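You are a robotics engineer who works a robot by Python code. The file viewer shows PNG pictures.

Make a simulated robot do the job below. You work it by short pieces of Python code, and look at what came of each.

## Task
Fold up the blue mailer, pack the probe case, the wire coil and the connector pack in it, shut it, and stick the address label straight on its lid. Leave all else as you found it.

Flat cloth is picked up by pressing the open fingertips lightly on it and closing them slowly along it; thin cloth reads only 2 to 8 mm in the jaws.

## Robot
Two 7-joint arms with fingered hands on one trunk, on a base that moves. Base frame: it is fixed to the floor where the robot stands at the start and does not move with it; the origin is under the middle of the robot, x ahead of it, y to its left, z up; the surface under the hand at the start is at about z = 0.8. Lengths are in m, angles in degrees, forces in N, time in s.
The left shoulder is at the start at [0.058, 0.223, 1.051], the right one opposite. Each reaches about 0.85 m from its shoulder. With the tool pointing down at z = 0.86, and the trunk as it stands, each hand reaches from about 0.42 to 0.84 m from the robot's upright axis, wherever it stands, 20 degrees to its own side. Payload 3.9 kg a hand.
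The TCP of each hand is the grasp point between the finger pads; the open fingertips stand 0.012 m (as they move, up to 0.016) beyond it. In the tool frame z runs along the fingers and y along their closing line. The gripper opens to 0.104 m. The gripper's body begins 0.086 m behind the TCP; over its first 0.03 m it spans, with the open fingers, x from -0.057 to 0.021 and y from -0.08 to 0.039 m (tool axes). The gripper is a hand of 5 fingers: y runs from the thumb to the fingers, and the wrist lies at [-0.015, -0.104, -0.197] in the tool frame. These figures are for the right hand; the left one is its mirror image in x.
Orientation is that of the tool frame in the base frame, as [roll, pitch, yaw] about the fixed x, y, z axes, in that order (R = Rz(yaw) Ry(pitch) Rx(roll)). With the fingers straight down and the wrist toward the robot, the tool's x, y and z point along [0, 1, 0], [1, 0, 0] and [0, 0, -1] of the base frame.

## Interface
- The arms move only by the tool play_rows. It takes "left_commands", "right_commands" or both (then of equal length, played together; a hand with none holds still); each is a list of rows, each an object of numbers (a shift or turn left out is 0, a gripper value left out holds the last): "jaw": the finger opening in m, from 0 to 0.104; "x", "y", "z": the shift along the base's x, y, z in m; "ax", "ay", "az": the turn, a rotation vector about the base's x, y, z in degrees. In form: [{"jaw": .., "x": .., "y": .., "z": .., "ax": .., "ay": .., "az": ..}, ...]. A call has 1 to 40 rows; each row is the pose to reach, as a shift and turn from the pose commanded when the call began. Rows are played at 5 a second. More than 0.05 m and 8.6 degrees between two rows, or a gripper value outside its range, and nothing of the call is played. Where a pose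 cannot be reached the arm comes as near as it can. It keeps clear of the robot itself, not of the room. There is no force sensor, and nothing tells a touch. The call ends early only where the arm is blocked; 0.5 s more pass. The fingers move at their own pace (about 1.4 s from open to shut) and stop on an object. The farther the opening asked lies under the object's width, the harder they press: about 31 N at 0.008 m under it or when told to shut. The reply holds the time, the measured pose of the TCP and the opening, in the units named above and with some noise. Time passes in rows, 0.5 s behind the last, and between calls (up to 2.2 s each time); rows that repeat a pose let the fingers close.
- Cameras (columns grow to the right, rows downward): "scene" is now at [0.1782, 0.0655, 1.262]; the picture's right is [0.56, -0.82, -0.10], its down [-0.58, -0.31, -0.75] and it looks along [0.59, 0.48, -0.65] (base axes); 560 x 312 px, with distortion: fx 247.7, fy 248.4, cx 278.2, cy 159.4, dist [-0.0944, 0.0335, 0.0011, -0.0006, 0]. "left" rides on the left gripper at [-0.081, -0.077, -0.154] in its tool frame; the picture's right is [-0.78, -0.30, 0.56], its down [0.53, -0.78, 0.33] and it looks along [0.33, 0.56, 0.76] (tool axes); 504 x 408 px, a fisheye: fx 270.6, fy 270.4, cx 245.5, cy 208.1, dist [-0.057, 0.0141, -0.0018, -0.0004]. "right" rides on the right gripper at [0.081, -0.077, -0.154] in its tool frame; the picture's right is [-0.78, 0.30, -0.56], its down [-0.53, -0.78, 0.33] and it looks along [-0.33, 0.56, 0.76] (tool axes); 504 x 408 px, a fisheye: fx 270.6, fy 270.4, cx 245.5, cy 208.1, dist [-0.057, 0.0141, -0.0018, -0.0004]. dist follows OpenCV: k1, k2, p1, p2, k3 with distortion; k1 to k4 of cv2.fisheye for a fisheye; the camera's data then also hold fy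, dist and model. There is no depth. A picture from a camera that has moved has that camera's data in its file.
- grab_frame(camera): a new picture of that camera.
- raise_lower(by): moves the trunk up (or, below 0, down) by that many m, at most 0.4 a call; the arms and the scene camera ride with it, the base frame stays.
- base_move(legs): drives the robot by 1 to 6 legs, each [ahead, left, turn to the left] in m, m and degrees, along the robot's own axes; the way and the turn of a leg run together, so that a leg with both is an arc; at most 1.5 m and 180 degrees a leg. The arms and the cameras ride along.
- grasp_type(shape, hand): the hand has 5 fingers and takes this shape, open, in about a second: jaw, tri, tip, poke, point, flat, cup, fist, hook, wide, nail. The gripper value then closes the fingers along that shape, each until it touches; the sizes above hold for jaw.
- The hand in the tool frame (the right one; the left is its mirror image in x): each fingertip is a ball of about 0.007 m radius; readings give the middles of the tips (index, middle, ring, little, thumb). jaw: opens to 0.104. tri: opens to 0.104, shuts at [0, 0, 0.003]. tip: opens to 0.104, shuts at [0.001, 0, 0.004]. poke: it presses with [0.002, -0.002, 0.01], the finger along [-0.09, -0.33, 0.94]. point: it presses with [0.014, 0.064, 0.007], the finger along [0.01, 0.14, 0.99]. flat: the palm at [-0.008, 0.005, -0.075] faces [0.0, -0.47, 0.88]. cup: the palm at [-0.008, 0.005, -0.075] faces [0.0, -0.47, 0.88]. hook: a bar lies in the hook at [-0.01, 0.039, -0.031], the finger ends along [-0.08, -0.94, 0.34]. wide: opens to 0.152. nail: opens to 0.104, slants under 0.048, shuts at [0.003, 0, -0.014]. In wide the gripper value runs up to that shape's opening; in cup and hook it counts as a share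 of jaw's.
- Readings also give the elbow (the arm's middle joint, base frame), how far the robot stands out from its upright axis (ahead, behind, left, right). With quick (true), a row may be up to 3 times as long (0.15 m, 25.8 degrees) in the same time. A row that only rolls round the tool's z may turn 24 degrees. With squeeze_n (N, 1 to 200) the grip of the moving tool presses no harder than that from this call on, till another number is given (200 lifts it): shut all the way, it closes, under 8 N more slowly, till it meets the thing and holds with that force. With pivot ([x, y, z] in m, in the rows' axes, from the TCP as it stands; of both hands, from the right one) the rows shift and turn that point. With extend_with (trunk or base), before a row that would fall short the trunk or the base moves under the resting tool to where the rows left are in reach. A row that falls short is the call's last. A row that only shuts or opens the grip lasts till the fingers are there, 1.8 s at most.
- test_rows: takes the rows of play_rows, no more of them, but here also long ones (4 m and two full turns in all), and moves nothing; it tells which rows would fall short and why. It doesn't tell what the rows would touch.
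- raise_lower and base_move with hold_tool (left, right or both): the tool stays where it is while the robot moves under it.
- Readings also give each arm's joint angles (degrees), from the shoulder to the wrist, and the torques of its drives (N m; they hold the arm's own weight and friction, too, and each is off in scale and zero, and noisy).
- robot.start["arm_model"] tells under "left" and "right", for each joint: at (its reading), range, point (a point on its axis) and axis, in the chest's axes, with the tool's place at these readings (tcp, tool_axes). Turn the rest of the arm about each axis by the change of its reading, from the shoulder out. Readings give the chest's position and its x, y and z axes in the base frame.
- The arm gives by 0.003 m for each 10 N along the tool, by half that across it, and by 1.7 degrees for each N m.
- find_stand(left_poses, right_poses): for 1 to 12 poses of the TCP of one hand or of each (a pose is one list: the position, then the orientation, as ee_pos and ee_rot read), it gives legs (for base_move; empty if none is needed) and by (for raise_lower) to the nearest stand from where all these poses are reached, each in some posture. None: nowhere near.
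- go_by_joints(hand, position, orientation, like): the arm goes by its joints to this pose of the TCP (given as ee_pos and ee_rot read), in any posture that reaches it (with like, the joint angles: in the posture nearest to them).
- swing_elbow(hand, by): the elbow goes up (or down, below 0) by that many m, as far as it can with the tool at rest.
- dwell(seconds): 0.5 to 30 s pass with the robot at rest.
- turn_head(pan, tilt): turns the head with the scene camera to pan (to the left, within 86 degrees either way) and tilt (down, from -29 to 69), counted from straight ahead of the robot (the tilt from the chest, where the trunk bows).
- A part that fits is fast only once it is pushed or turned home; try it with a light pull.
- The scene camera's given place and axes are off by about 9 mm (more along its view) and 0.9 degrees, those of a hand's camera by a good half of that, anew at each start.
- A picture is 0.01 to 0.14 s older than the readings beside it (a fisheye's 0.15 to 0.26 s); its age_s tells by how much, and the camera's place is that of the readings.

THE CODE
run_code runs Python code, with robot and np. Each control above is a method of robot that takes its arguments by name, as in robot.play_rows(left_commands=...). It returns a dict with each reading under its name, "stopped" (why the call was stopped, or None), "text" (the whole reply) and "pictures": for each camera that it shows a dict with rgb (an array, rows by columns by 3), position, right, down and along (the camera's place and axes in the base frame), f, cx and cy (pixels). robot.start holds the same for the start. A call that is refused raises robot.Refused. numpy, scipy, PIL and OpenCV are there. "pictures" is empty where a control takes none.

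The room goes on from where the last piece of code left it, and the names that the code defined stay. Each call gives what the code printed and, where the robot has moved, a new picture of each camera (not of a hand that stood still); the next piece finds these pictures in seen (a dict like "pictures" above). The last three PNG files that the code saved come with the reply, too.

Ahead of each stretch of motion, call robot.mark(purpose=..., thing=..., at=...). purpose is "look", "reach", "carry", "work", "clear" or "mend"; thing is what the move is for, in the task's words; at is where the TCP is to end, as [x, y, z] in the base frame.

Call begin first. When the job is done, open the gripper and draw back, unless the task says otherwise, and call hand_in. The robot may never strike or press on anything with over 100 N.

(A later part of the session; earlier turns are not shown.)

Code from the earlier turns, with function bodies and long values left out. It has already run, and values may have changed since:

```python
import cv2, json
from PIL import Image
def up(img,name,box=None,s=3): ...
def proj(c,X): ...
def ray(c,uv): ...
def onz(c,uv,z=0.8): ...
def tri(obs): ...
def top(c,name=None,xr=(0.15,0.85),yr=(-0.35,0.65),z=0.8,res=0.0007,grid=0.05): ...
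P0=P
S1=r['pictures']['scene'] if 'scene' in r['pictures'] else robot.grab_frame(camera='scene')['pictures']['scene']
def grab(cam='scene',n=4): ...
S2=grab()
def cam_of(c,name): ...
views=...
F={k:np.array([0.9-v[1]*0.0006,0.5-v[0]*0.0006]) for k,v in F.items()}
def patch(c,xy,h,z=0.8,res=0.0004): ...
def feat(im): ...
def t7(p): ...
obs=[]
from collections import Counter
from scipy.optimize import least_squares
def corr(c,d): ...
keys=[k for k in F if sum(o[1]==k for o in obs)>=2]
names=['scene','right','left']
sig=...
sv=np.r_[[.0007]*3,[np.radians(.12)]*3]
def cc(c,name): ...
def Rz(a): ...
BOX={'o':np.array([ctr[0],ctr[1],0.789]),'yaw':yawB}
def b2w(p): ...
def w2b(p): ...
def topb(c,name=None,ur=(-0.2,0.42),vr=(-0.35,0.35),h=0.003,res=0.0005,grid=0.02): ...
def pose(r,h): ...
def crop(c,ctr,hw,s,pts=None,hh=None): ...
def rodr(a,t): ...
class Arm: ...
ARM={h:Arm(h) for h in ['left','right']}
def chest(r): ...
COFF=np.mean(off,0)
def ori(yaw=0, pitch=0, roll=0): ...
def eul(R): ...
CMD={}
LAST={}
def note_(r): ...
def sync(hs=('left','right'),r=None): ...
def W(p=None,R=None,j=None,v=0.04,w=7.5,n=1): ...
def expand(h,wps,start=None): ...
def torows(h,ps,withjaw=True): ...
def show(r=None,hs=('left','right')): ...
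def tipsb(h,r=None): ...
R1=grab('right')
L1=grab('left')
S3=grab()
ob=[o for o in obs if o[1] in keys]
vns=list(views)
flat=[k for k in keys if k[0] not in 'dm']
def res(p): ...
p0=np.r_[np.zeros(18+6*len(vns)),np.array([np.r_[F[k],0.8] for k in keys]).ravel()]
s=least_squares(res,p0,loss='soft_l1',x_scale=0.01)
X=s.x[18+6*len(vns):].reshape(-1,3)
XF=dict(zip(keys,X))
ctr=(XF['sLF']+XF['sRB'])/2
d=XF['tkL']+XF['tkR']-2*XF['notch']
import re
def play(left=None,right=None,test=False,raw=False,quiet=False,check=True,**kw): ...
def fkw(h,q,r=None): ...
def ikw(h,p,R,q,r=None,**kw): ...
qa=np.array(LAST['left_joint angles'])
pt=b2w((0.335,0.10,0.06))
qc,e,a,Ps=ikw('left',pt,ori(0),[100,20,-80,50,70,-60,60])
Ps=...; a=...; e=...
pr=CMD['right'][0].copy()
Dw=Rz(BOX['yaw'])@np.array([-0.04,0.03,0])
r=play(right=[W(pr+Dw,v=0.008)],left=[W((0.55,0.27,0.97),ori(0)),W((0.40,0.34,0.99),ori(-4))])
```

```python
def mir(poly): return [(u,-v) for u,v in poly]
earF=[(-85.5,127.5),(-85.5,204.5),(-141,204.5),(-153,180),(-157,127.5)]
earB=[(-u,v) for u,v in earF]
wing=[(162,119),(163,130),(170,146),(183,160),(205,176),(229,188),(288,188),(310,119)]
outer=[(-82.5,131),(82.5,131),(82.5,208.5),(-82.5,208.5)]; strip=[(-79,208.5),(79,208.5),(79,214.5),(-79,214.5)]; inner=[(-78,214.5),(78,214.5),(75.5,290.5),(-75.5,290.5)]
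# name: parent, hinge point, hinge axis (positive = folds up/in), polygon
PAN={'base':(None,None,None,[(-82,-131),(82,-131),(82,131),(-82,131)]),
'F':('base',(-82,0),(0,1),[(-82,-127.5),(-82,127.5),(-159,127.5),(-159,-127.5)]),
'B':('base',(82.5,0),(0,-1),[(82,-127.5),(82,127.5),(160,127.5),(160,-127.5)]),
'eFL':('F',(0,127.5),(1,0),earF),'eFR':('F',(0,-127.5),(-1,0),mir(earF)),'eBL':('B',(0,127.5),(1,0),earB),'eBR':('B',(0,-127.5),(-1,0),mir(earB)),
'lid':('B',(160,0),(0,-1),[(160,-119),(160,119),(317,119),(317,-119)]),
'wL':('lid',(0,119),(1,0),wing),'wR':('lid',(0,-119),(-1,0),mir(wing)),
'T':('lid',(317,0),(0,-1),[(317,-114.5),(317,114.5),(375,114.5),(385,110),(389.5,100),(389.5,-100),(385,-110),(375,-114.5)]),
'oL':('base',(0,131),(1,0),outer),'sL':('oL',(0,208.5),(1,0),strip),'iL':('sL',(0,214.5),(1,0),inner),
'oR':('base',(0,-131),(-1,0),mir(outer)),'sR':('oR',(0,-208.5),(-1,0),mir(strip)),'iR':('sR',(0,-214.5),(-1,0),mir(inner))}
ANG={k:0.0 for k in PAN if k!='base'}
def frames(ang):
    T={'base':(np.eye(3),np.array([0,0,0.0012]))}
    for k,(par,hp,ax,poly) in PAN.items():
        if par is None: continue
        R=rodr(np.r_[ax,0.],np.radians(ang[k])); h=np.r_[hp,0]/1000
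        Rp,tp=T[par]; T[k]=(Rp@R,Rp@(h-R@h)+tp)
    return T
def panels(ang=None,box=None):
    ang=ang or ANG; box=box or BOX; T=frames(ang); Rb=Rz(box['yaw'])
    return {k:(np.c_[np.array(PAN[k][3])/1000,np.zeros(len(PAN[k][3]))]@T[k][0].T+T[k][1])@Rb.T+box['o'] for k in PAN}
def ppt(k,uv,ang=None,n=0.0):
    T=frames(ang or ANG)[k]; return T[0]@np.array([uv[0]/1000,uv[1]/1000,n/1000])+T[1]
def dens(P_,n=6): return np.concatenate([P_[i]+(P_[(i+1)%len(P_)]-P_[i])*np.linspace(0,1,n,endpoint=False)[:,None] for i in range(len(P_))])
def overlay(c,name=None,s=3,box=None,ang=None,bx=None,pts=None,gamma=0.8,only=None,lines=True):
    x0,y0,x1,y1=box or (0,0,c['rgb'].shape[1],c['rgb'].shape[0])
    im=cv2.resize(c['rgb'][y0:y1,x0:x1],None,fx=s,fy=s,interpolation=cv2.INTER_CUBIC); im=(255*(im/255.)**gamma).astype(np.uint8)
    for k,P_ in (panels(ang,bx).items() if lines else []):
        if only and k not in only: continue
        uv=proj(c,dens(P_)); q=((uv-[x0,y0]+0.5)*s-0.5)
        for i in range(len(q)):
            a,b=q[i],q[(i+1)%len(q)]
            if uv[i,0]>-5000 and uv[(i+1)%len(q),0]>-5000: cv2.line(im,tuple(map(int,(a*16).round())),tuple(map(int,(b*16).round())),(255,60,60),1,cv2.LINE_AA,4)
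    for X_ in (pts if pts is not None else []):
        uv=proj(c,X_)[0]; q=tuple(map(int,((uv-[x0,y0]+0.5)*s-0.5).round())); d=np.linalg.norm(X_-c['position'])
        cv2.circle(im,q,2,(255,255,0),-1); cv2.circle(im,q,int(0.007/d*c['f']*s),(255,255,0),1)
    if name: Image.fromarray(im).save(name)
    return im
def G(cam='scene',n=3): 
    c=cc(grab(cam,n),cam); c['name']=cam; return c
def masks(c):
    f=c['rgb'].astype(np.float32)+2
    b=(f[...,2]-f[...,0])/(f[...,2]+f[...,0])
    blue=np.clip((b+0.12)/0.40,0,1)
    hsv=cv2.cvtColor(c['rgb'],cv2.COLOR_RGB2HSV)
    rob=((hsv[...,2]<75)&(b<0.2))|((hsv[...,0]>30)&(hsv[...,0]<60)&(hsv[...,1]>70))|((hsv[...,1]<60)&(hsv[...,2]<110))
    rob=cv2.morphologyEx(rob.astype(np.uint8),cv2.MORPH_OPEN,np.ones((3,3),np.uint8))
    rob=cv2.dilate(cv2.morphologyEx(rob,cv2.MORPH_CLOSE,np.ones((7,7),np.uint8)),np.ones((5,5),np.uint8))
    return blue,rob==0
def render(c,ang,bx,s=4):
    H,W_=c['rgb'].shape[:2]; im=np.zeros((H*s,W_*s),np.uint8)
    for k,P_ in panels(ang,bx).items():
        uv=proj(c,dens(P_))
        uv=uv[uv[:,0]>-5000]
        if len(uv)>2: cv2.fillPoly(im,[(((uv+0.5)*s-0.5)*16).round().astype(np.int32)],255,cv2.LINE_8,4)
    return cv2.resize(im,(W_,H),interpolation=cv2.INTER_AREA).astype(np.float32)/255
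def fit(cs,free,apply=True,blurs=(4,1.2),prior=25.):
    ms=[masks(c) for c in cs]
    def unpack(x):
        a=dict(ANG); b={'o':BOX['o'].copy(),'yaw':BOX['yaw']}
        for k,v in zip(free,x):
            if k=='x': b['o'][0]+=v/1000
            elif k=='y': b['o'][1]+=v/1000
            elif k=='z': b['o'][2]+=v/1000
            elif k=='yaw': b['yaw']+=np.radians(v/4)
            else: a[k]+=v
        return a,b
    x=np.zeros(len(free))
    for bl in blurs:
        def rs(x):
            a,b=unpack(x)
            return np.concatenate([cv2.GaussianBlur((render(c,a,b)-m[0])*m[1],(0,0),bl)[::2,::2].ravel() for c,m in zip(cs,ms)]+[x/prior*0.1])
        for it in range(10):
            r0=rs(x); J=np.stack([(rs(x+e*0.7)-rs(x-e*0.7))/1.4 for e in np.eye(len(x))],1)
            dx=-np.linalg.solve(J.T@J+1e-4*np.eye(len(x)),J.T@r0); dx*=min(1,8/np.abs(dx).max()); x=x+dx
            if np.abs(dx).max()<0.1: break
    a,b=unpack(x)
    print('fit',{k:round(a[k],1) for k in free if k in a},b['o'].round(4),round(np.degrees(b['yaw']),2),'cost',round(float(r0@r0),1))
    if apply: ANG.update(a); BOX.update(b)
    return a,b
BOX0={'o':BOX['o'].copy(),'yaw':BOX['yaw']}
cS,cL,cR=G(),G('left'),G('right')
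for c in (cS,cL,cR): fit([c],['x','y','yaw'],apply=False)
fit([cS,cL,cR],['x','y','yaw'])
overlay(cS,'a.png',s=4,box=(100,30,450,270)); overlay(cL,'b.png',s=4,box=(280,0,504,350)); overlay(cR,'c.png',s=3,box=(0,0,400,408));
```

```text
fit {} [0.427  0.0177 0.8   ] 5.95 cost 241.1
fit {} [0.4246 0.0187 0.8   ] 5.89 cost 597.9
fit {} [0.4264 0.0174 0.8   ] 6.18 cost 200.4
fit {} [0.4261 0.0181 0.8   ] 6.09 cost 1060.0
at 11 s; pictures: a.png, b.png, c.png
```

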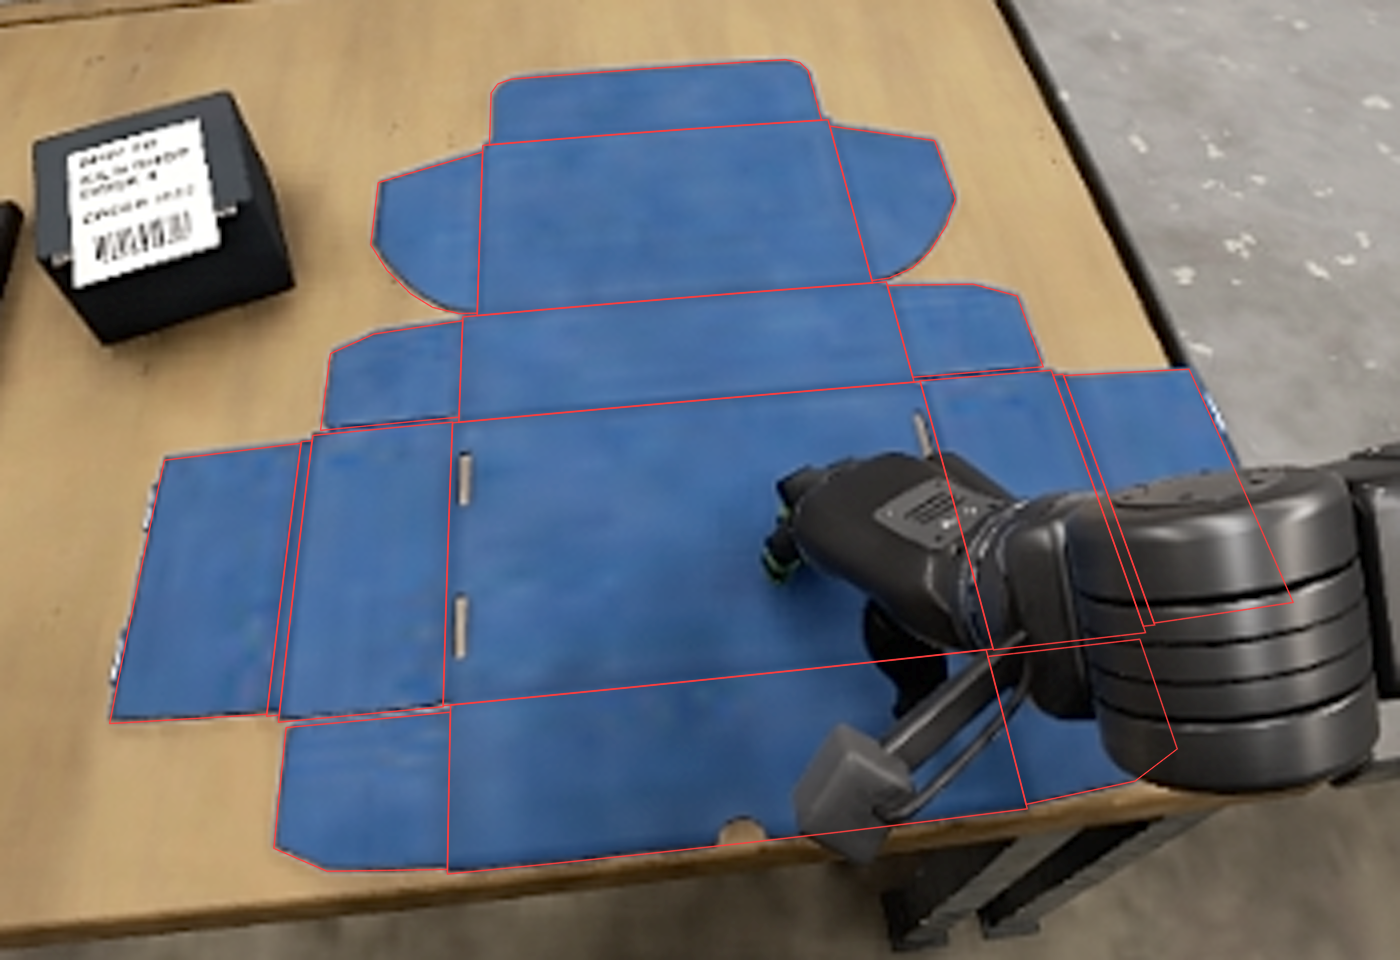

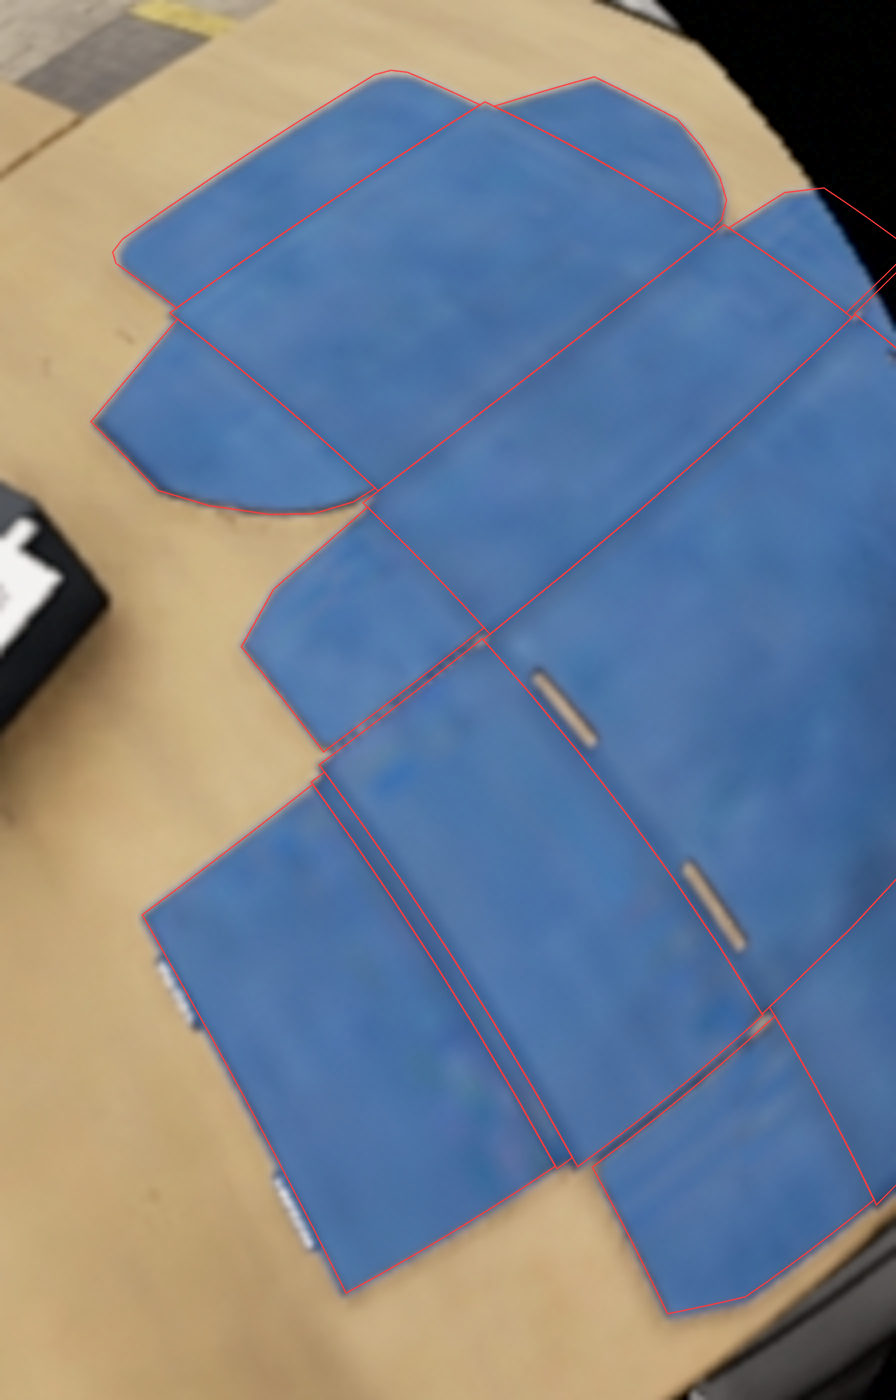

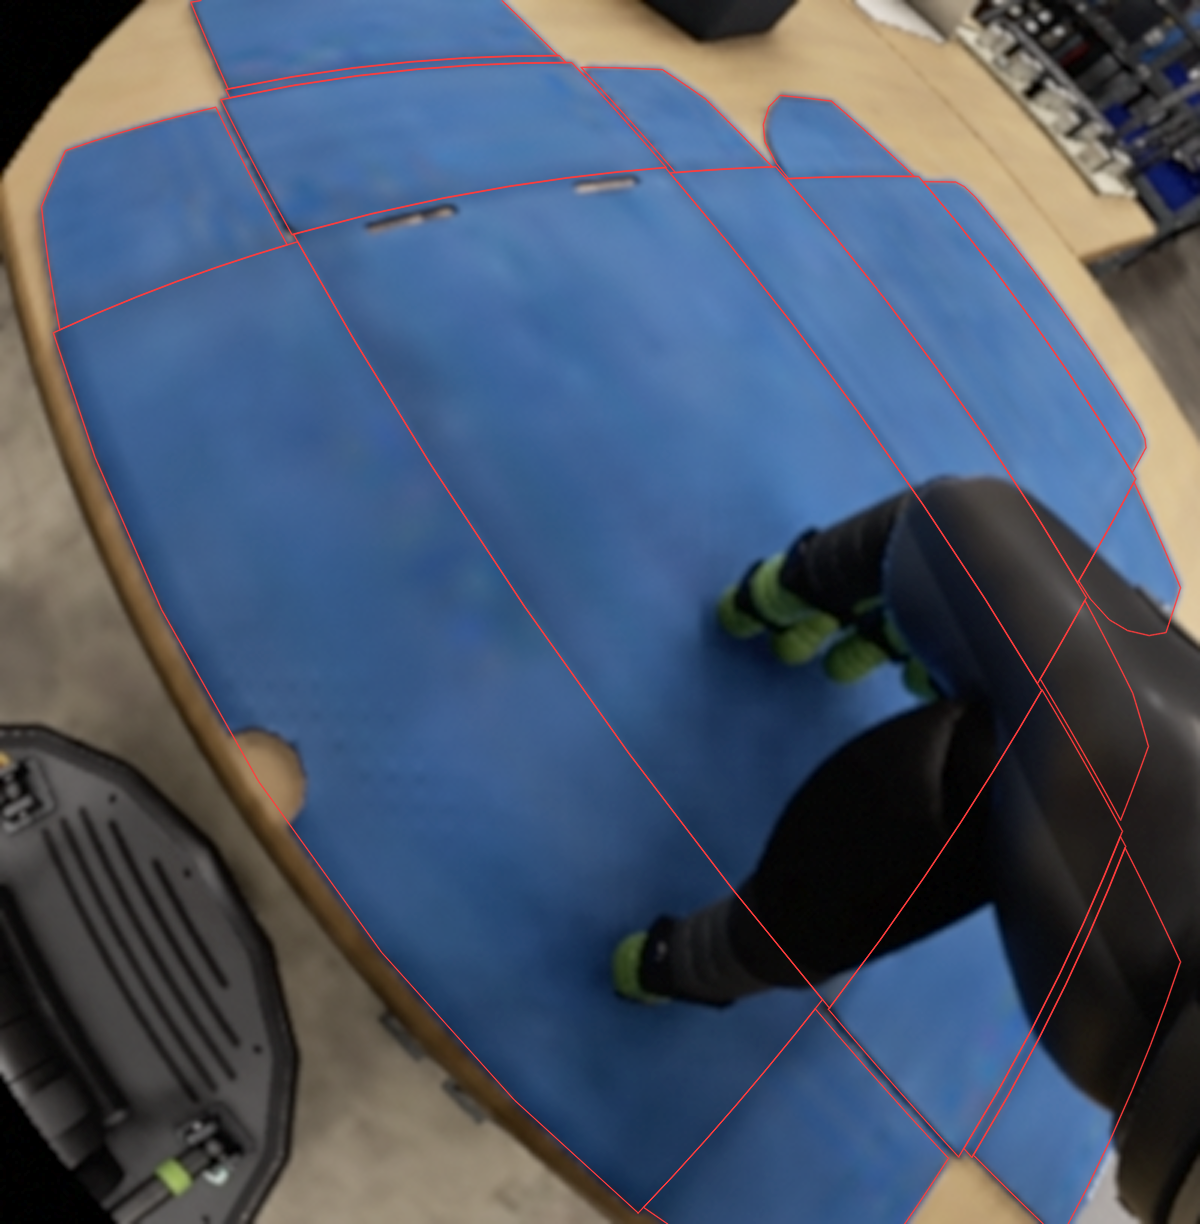

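```python
pv,Rv=pose(LAST,'left')
pv=np.array([0.41,0.325,0.98])
qb,e,a,Ps=ikw('left',pv,ori(0),[62,70,-20,135,75,-103,54],mid=0.0); print(qb,e)
qa=np.array(LAST['left_joint angles']); print([fkw('left',qa+(qb-qa)*t)[0].round(3) for t in (0.25,0.5,0.75)])
robot.mark(purpose="mend",thing="blue mailer",at=list(map(float,pv)))
r=note_(robot.go_by_joints(hand='left',position=list(map(float,pv)),orientation=eul(ori(0)),like=list(map(float,qb))))
print(r['text']); sync(['left'])
```

```text
[  65.8866   71.3058  -18.6491  134.1112   75.9753 -106.1964   53.1708] 2.3587296069043353e-16
[array([0.392, 0.368, 0.984]), array([0.39 , 0.371, 0.974]), array([0.398, 0.353, 0.97 ])]
time: 15.2
left_ee_pos: [0.4102, 0.3256, 0.9799]
left_ee_rot: [-179.7, -0.3, 96.0]
left_grip_width: 0.0577
left_shape: nail
left_fingertips: [[0.0004, 0.0359, -0.0065], [0.0082, -0.0038, -0.0468], [0.025, -0.0065, -0.0544], [0.0371, -0.0071, -0.0621], [-0.0003, -0.0376, -0.0081]]
left_joint angles: [69.1, 74.1, -23.2, 134.3, 76.5, -103.0, 53.5]
left_joint torques: [7.96, 5.36, 4.79, -1.64, -0.58, 0.55, -0.08]
left_elbow: [0.1499, 0.5386, 1.0181]
right_ee_pos: [0.3586, -0.0481, 0.8142]
right_ee_rot: [179.8, 0.2, 121.5]
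right_grip_width: 0.0892
right_shape: jaw
right_fingertips: [[0.0062, 0.0541, 0.0044], [-0.0112, 0.0496, 0.0028], [-0.0278, 0.0531, 0.0], [-0.043, 0.0512, -0.0162], [-0.0016, -0.049, 0.0037]]
right_joint angles: [92.8, 40.2, -93.8, 144.8, -136.7, 79.7, -103.2]
right_joint torques: [7.71, 0.82, 1.13, 1.46, 0.54, 0.42, 0.06]
right_elbow: [0.3184, -0.4214, 1.0187]
trunk travel left (down, up): [-0.175, 0.216]
robot x, y, heading: [0.0022, -0.0021, -0.1]
stands out: [0.478, 0.416, 0.618, 0.478]
chest position: [0.0355, 0.0053, 1.0583]
chest axes: [[0.9833, -0.0011, -0.1819], [0.0, 1.0, -0.0061], [0.1819, 0.006, 0.9833]]
head pan, tilt: [0.1, 47.9]
at 15 s; pictures: scene, left
```

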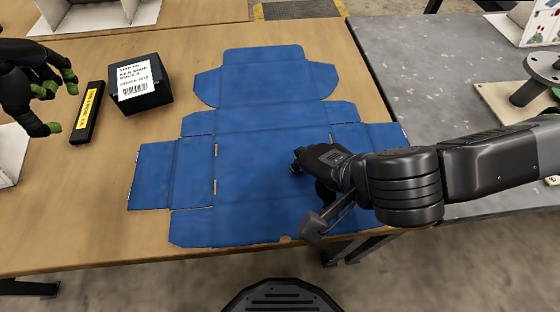

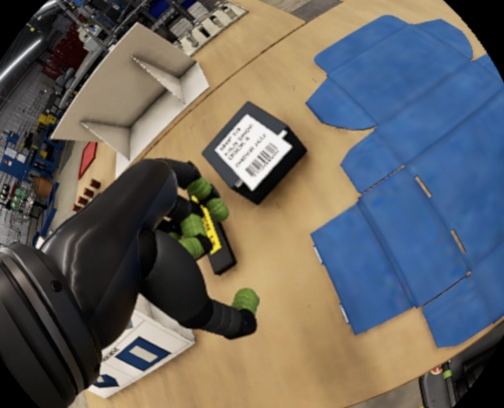

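```python
robot.mark(purpose="reach",thing="blue mailer lid",at=list(map(float,b2w((0.368,0.07,0.0)))))
r=play(left=[W(b2w((0.17,0.15,0.14)),ori(0),0.046),W(b2w((0.35,0.075,0.05))),W(b2w((0.368,0.07,0.018)),v=0.02)])
print(r['left_fingertips']); print(tipsb('left'))
def tipsw(h,r=None):
    r=r or LAST; p,R=pose(r,h); return p+np.array(r[h+'_fingertips'])@R.T
cL=G('left'); cS=G()
overlay(cL,'a.png',s=7,box=(150,150,330,320),pts=tipsw('left')[[0,4]]); overlay(cS,'b.png',s=10,box=(180,10,300,90),pts=tipsw('left')[[0,4]]);
```

```text
rows 14 t 19.3
left box [368.5  70.7  17.3] err mm [ 0.5  0.7 -0.7] deg [-0.1  0.  -0.1] w 0.0446 q [88.3, 5.6, -58.3, 36.1, 37.9, -65.4, 34.2] tq [20.81, 0.06, 3.09, 4.07, -0.42, 0.63, -0.05]
[[-0.0016, 0.0302, -0.0141], [0.0082, -0.0038, -0.0468], [0.025, -0.0065, -0.0544], [0.0357, -0.0081, -0.0618], [-0.0007, -0.0308, -0.0133]]
[[0.3987 0.0691 0.0314]
 [0.3647 0.079  0.0641]
 [0.362  0.0958 0.0717]
 [0.3604 0.1066 0.079 ]
 [0.3377 0.0701 0.0306]]
at 19 s; pictures: scene, left, a.png, b.png
```

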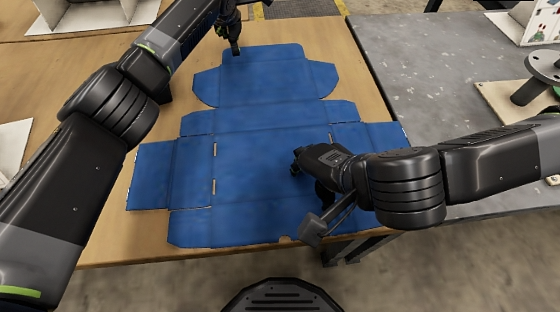

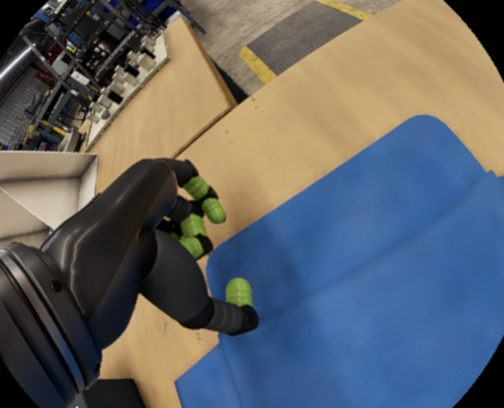

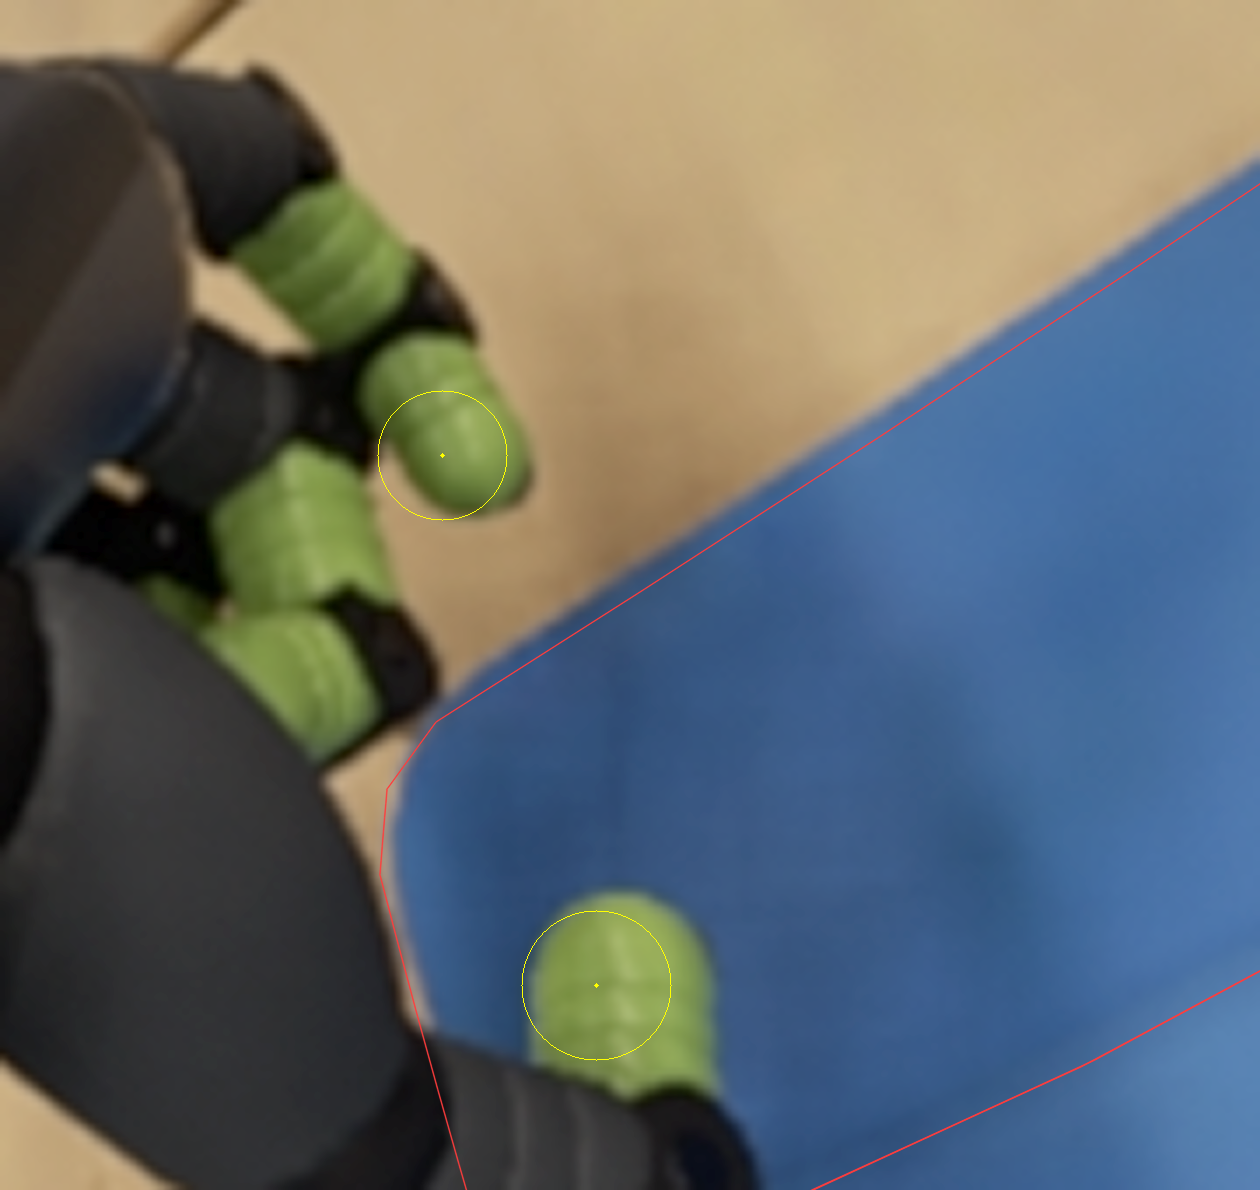

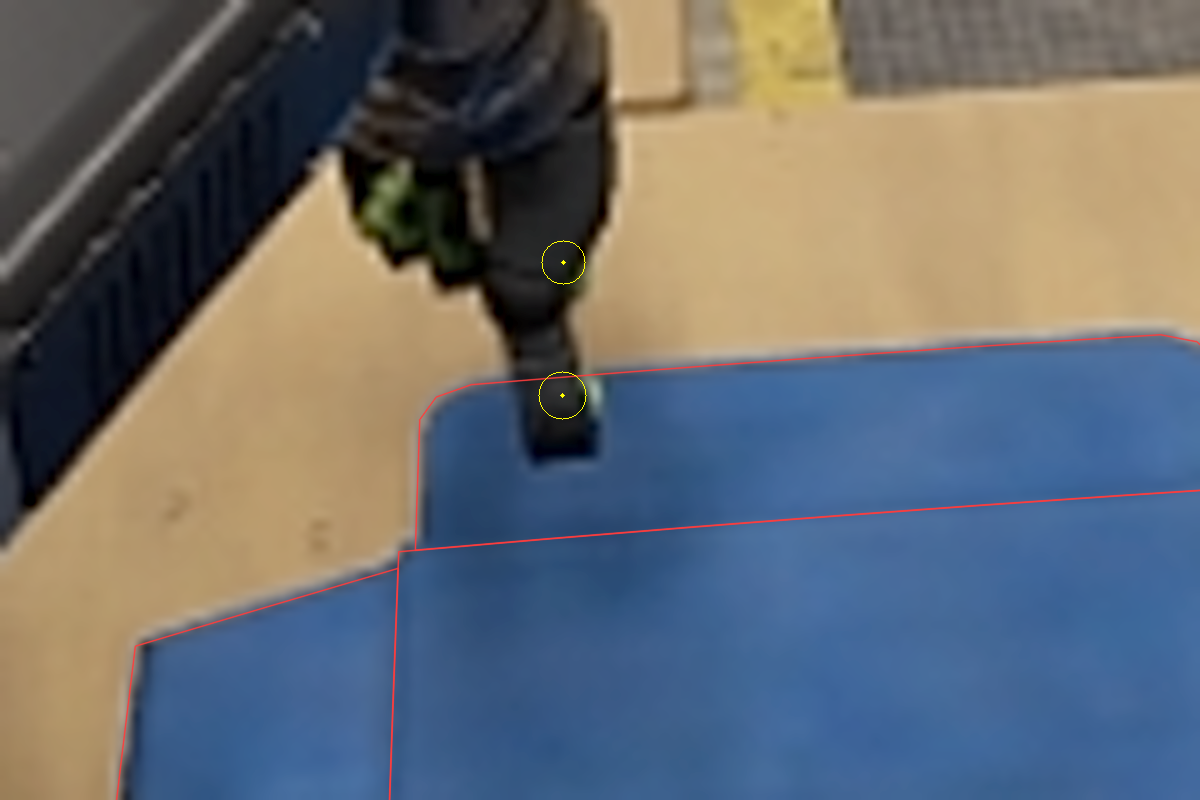

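```python
fit([cS],['x','y','yaw'],apply=False); fit([cL],['x','y'],apply=False)
q0=np.array(LAST['left_joint torques'])
r=play(left=[W(b2w((0.377,0.08,0.005)),ori(0,-3),v=0.008),W(b2w((0.377,0.08,-0.004)),v=0.003)])
print(r['left_fingertips']); print(tipsb('left')[[0,4]])
cL=G('left')
overlay(cL,'a.png',s=9,box=(170,160,290,320),pts=tipsw('left')[[0,4]]);
```

```text
fit {} [0.4268 0.0177 0.8   ] 5.96 cost 321.5
fit {} [0.429 0.016 0.8  ] 6.09 cost 1019.9
6 rows: left hand would fall short: row 2, 3, 4, 5, 6 (row 2: the arm is stretched; short by 0.007 m and 1.0 degrees; the last pose is in reach with the trunk moved by -0.15 m; with extend_with the robot looks for a place from which the rows are in reach)
left fingertips at the last pose, as now bent (base frame): [[0.823, 0.139, 0.809], [0.79, 0.146, 0.843], [0.785, 0.162, 0.851], [0.783, 0.173, 0.858], [0.762, 0.133, 0.812]]
Traceback (most recent call last):
  File "code20", line 4, in <module>
    r=play(left=[W(b2w((0.377,0.08,0.005)),ori(0,-3),v=0.008),W(b2w((0.377,0.08,-0.004)),v=0.003)])
  File "code15", line 13, in play
    raise Exception('not played')
Exception: not played
at 19 s; pictures: scene
```

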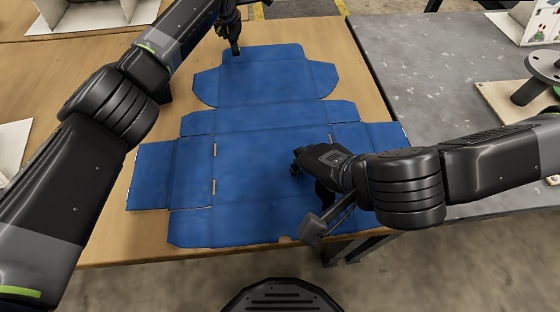

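```python
BOX['o'][:2]=[0.4275,0.0172]; BOX['yaw']=np.radians(6.0)
for u,v,yaw,pit in [(0.375,0.08,0,0),(0.375,0.095,0,0),(0.375,0.095,0,-2),(0.375,0.095,-15,-2),(0.375,0.09,15,-2),(0.375,0.09,0,2),(0.375,0.0,0,5)]:
    r=robot.test_rows(left_commands=torows('left',expand('left',[W(b2w((u,v,-0.004)),ori(yaw,pit),n=3)])))
    q,e,a,Ps=ikw('left',b2w((u,v,-0.004)),ori(yaw,pit),LAST['left_joint angles'])
    print((u,v,yaw,pit),r['text'].split('\n')[0][:150],q.round(0),round(e,4))
```

```text
(0.375, 0.08, 0, 0) left hand would fall short: row 3 (row 3: joint 4 at its end (1 is at the shoulder); short by 0.008 m and 0.0 degrees; the last pose is in reach with  [ 88.   4. -60.  30.  41. -61.  32.] 0.0
(0.375, 0.095, 0, 0) every row is in reach [ 88.   7. -62.  33.  42. -61.  32.] 0.0
(0.375, 0.095, 0, -2) left hand would fall short: row 2, 3 (row 2: the arm is stretched; short by 0.005 m and 0.0 degrees; the last pose is in reach with the trunk moved by [ 89.   4. -58.  27.  42. -62.  28.] 0.0
(0.375, 0.095, -15, -2) left hand would fall short: row 2, 3 (row 2: joint 4 at its end (1 is at the shoulder); short by 0.006 m and 3.0 degrees; the last pose is in reach wi [ 89.   5. -55.  24.  51. -58.   7.] 0.0
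(0.375, 0.09, 15, -2) left hand would fall short: row 2, 3 (row 2: the arm is stretched; short by 0.01 m and 5.0 degrees; the last pose is in reach with the trunk moved by  [ 91.  -3. -54.  16.  30. -64.  43.] 0.0
(0.375, 0.09, 0, 2) every row is in reach [ 87.   8. -63.  37.  41. -61.  35.] 0.0
(0.375, 0.0, 0, 5) left hand would fall short: row 2, 3 (row 2: the arm is stretched; short by 0.021 m and 1.0 degrees; the last pose is in reach with the trunk moved by [ 89.  -9. -55.  17.  28. -54.  36.] 0.0
at 19 s; pictures: scene
```

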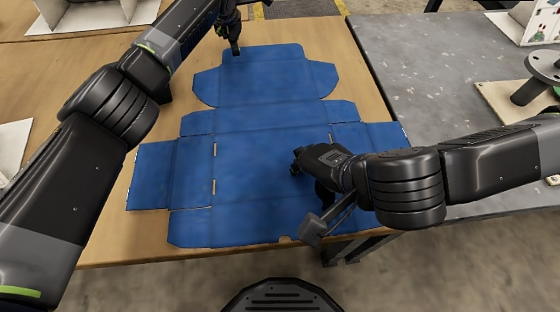

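```python
r=play(left=[W(b2w((0.374,0.094,0.005)),ori(0,0),v=0.01),W(b2w((0.374,0.094,-0.005)),v=0.003)])
print(r['left_fingertips']); print(tipsb('left')[[0,4]])
cL=G('left')
overlay(cL,'a.png',s=9,box=(170,160,290,320),pts=tipsw('left')[[0,4]]);
```

```text
rows 7 t 21.3
left box [372.8  92.8  -4.2] err mm [-1.2 -1.2  0.8] deg [-0.2  0.2 -0. ] w 0.0446 q [88.0, 6.3, -61.4, 31.2, 41.9, -60.3, 31.5] tq [18.34, 0.28, 2.72, 3.14, -0.35, 0.35, -0.06]
[[-0.0016, 0.0302, -0.0141], [0.0082, -0.0038, -0.0468], [0.025, -0.0065, -0.0544], [0.0357, -0.0081, -0.0618], [-0.0014, -0.0308, -0.0154]]
[[0.4031 0.0913 0.0098]
 [0.3421 0.0915 0.0113]]
at 21 s; pictures: scene, left, a.png
```

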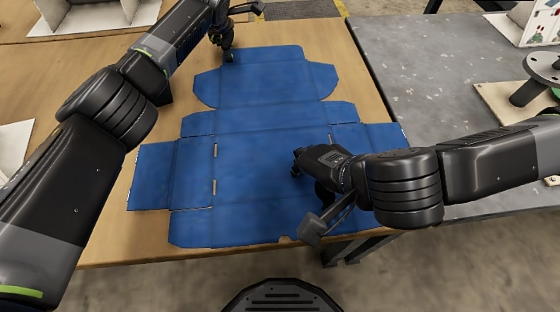

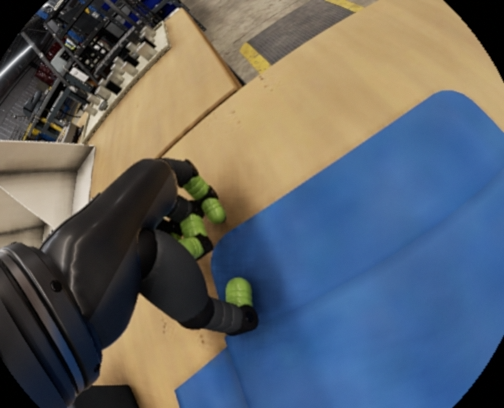

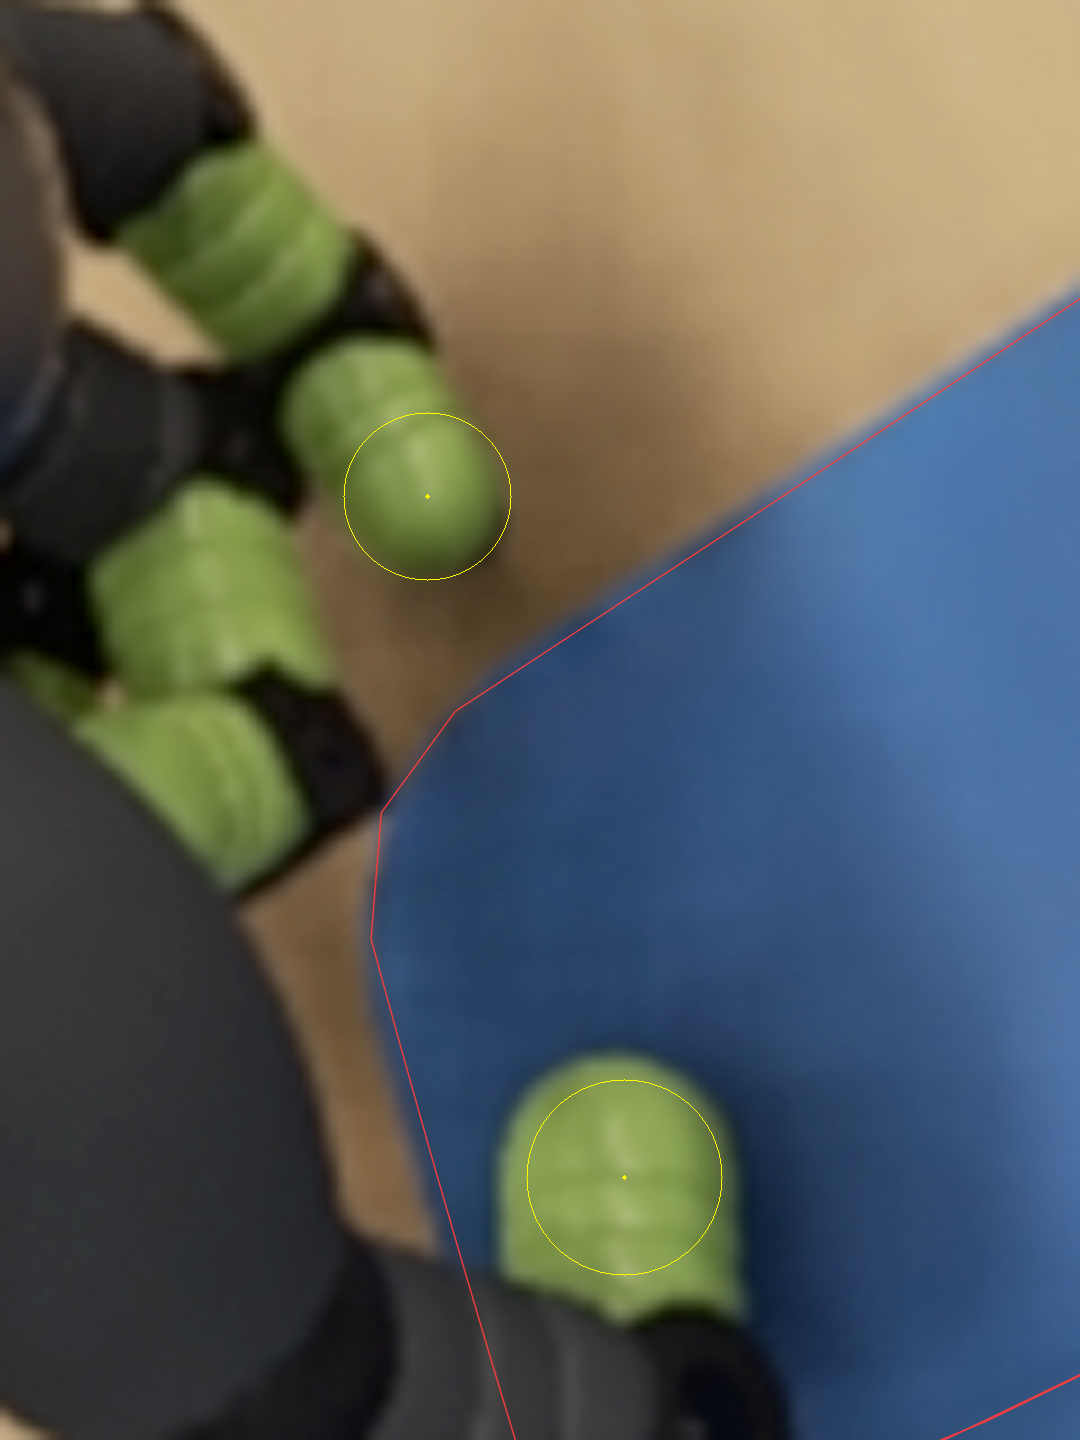

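```python
robot.mark(purpose="work",thing="blue mailer lid",at=list(map(float,b2w((0.362,0.093,-0.008)))))
r=play(left=[W(b2w((0.371,0.094,-0.008)),ori(0,0),n=1),W(b2w((0.366,0.093,-0.008)),ori(0,-1),n=2),W(b2w((0.361,0.092,-0.0075)),ori(0,-2.5),n=2)])
print(r['left_fingertips']); print(tipsb('left')[[0,4]])
cL=G('left')
overlay(cL,'a.png',s=9,box=(170,160,290,320),pts=tipsw('left')[[0,4]]);
```

```text
rows 5 t 22.8
left box [362.8  92.4  -3.7] err mm [1.8 0.4 3.8] deg [-0.1 -0.   0.1] w 0.0478 q [87.5, 7.3, -60.9, 34.2, 42.5, -63.9, 32.1] tq [15.64, -0.04, 1.65, 2.83, 0.3, -0.57, -0.2]
[[-0.0007, 0.0322, -0.0141], [0.0082, -0.0038, -0.0468], [0.025, -0.0065, -0.0544], [0.0357, -0.0081, -0.0618], [-0.0008, -0.0323, -0.0135]]
[[0.3956 0.0918 0.009 ]
 [0.3312 0.0915 0.0112]]
at 23 s; pictures: scene, left, a.png
```

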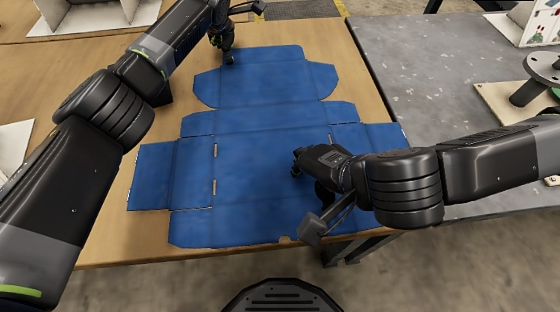

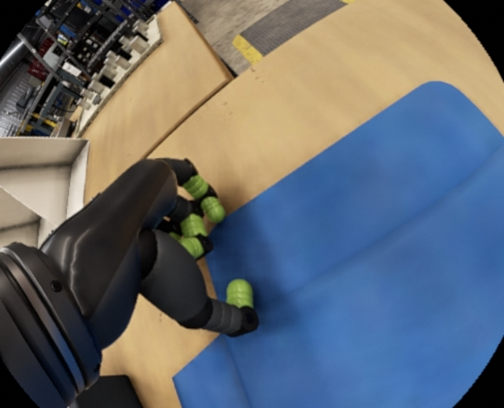

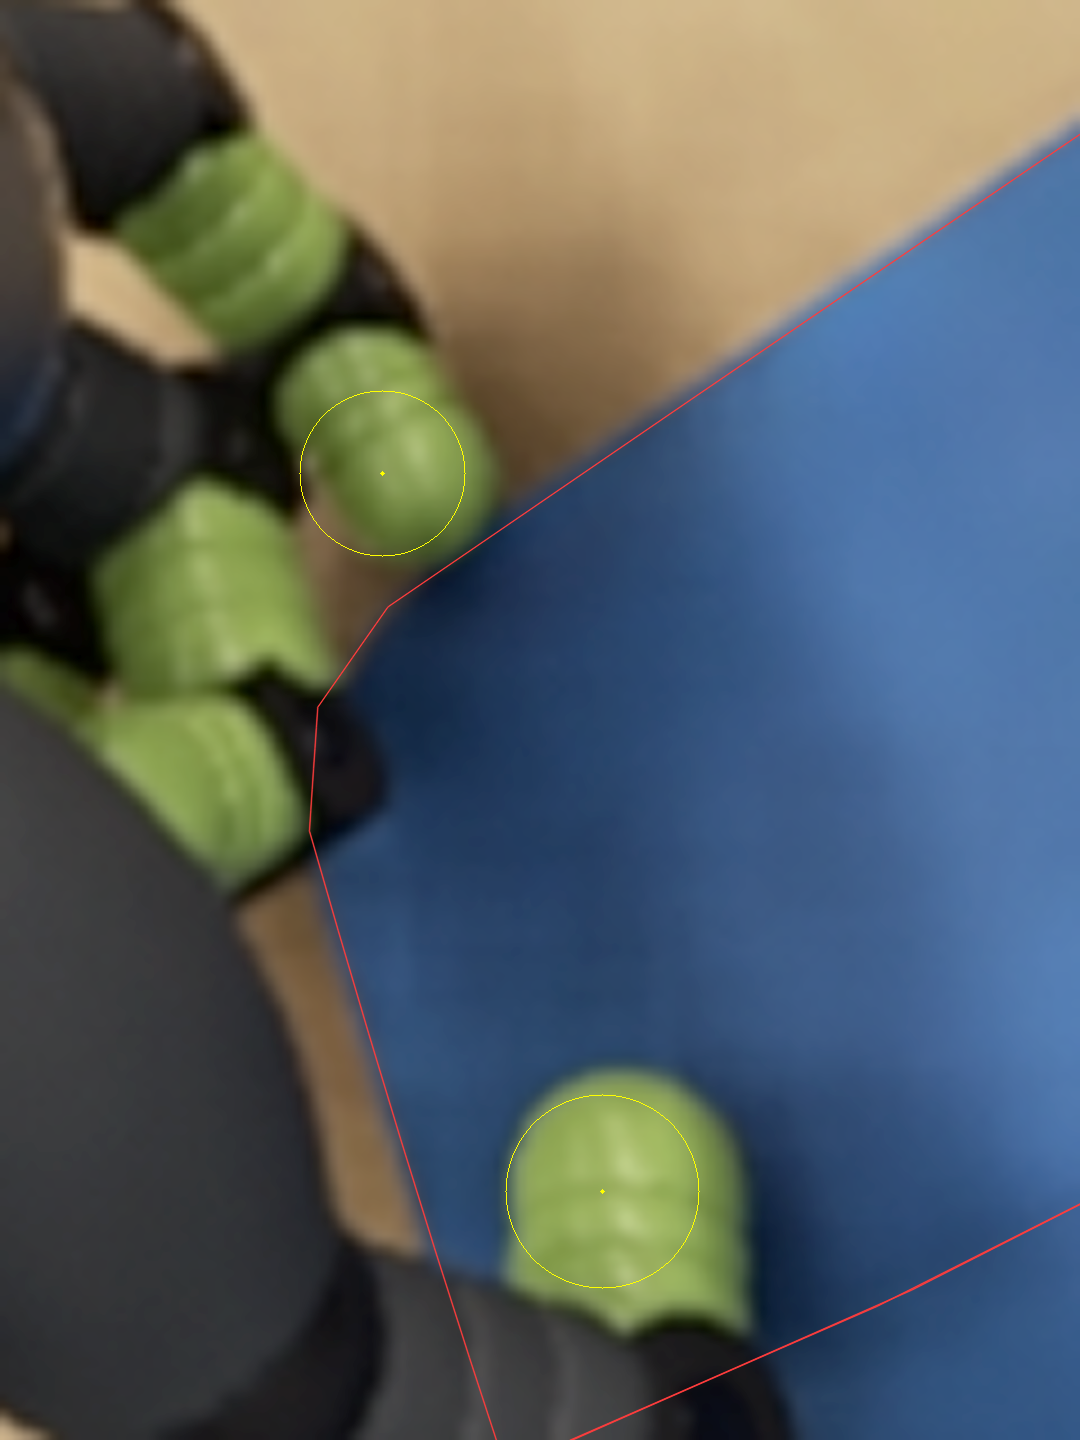

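```python
def WT(tip,R,tv,j=None,**k): return W(b2w(tip)-R@np.array(tv),R,j,**k)
TI=(-0.0012,0.0302,-0.0141)
t0=w2b(CMD['left'][0]+CMD['left'][1]@np.array(TI)); print(t0)
r=play(left=[WT(t0+[-0.003,0,0.001],ori(0,-4),TI,n=1),WT(t0+[-0.0045,0,0.004],ori(0,-5),TI,n=1),WT(t0+[-0.006,0,0.012],ori(0,-5),TI,n=2),WT(t0+[-0.008,0,0.024],ori(0,-5),TI,n=2)])
print(r['left_fingertips']); print(tipsb('left')[[0,4]])
cL=G('left'); cS=G()
overlay(cL,'a.png',s=9,box=(170,160,290,320),pts=tipsw('left')[[0,4]]);overlay(cS,'b.png',s=5,box=(160,20,400,200));
```

```text
[0.3918 0.0908 0.0053]
rows 6 t 24.6
left box [352.5  90.8  17.9] err mm [ 0.1 -1.2  0. ] deg [-0.3  0.1 -0.1] w 0.0442 q [89.1, 8.0, -59.6, 36.6, 43.9, -69.3, 31.4] tq [21.0, -0.85, 3.87, 3.19, -0.27, 0.68, -0.11]
[[-0.0003, 0.0279, -0.0142], [0.0082, -0.0038, -0.0468], [0.025, -0.0065, -0.0544], [0.0357, -0.0081, -0.0618], [-0.0009, -0.0308, -0.015]]
[[0.3816 0.0906 0.0296]
 [0.3232 0.0901 0.0356]]
at 25 s; pictures: scene, left, a.png, b.png
```

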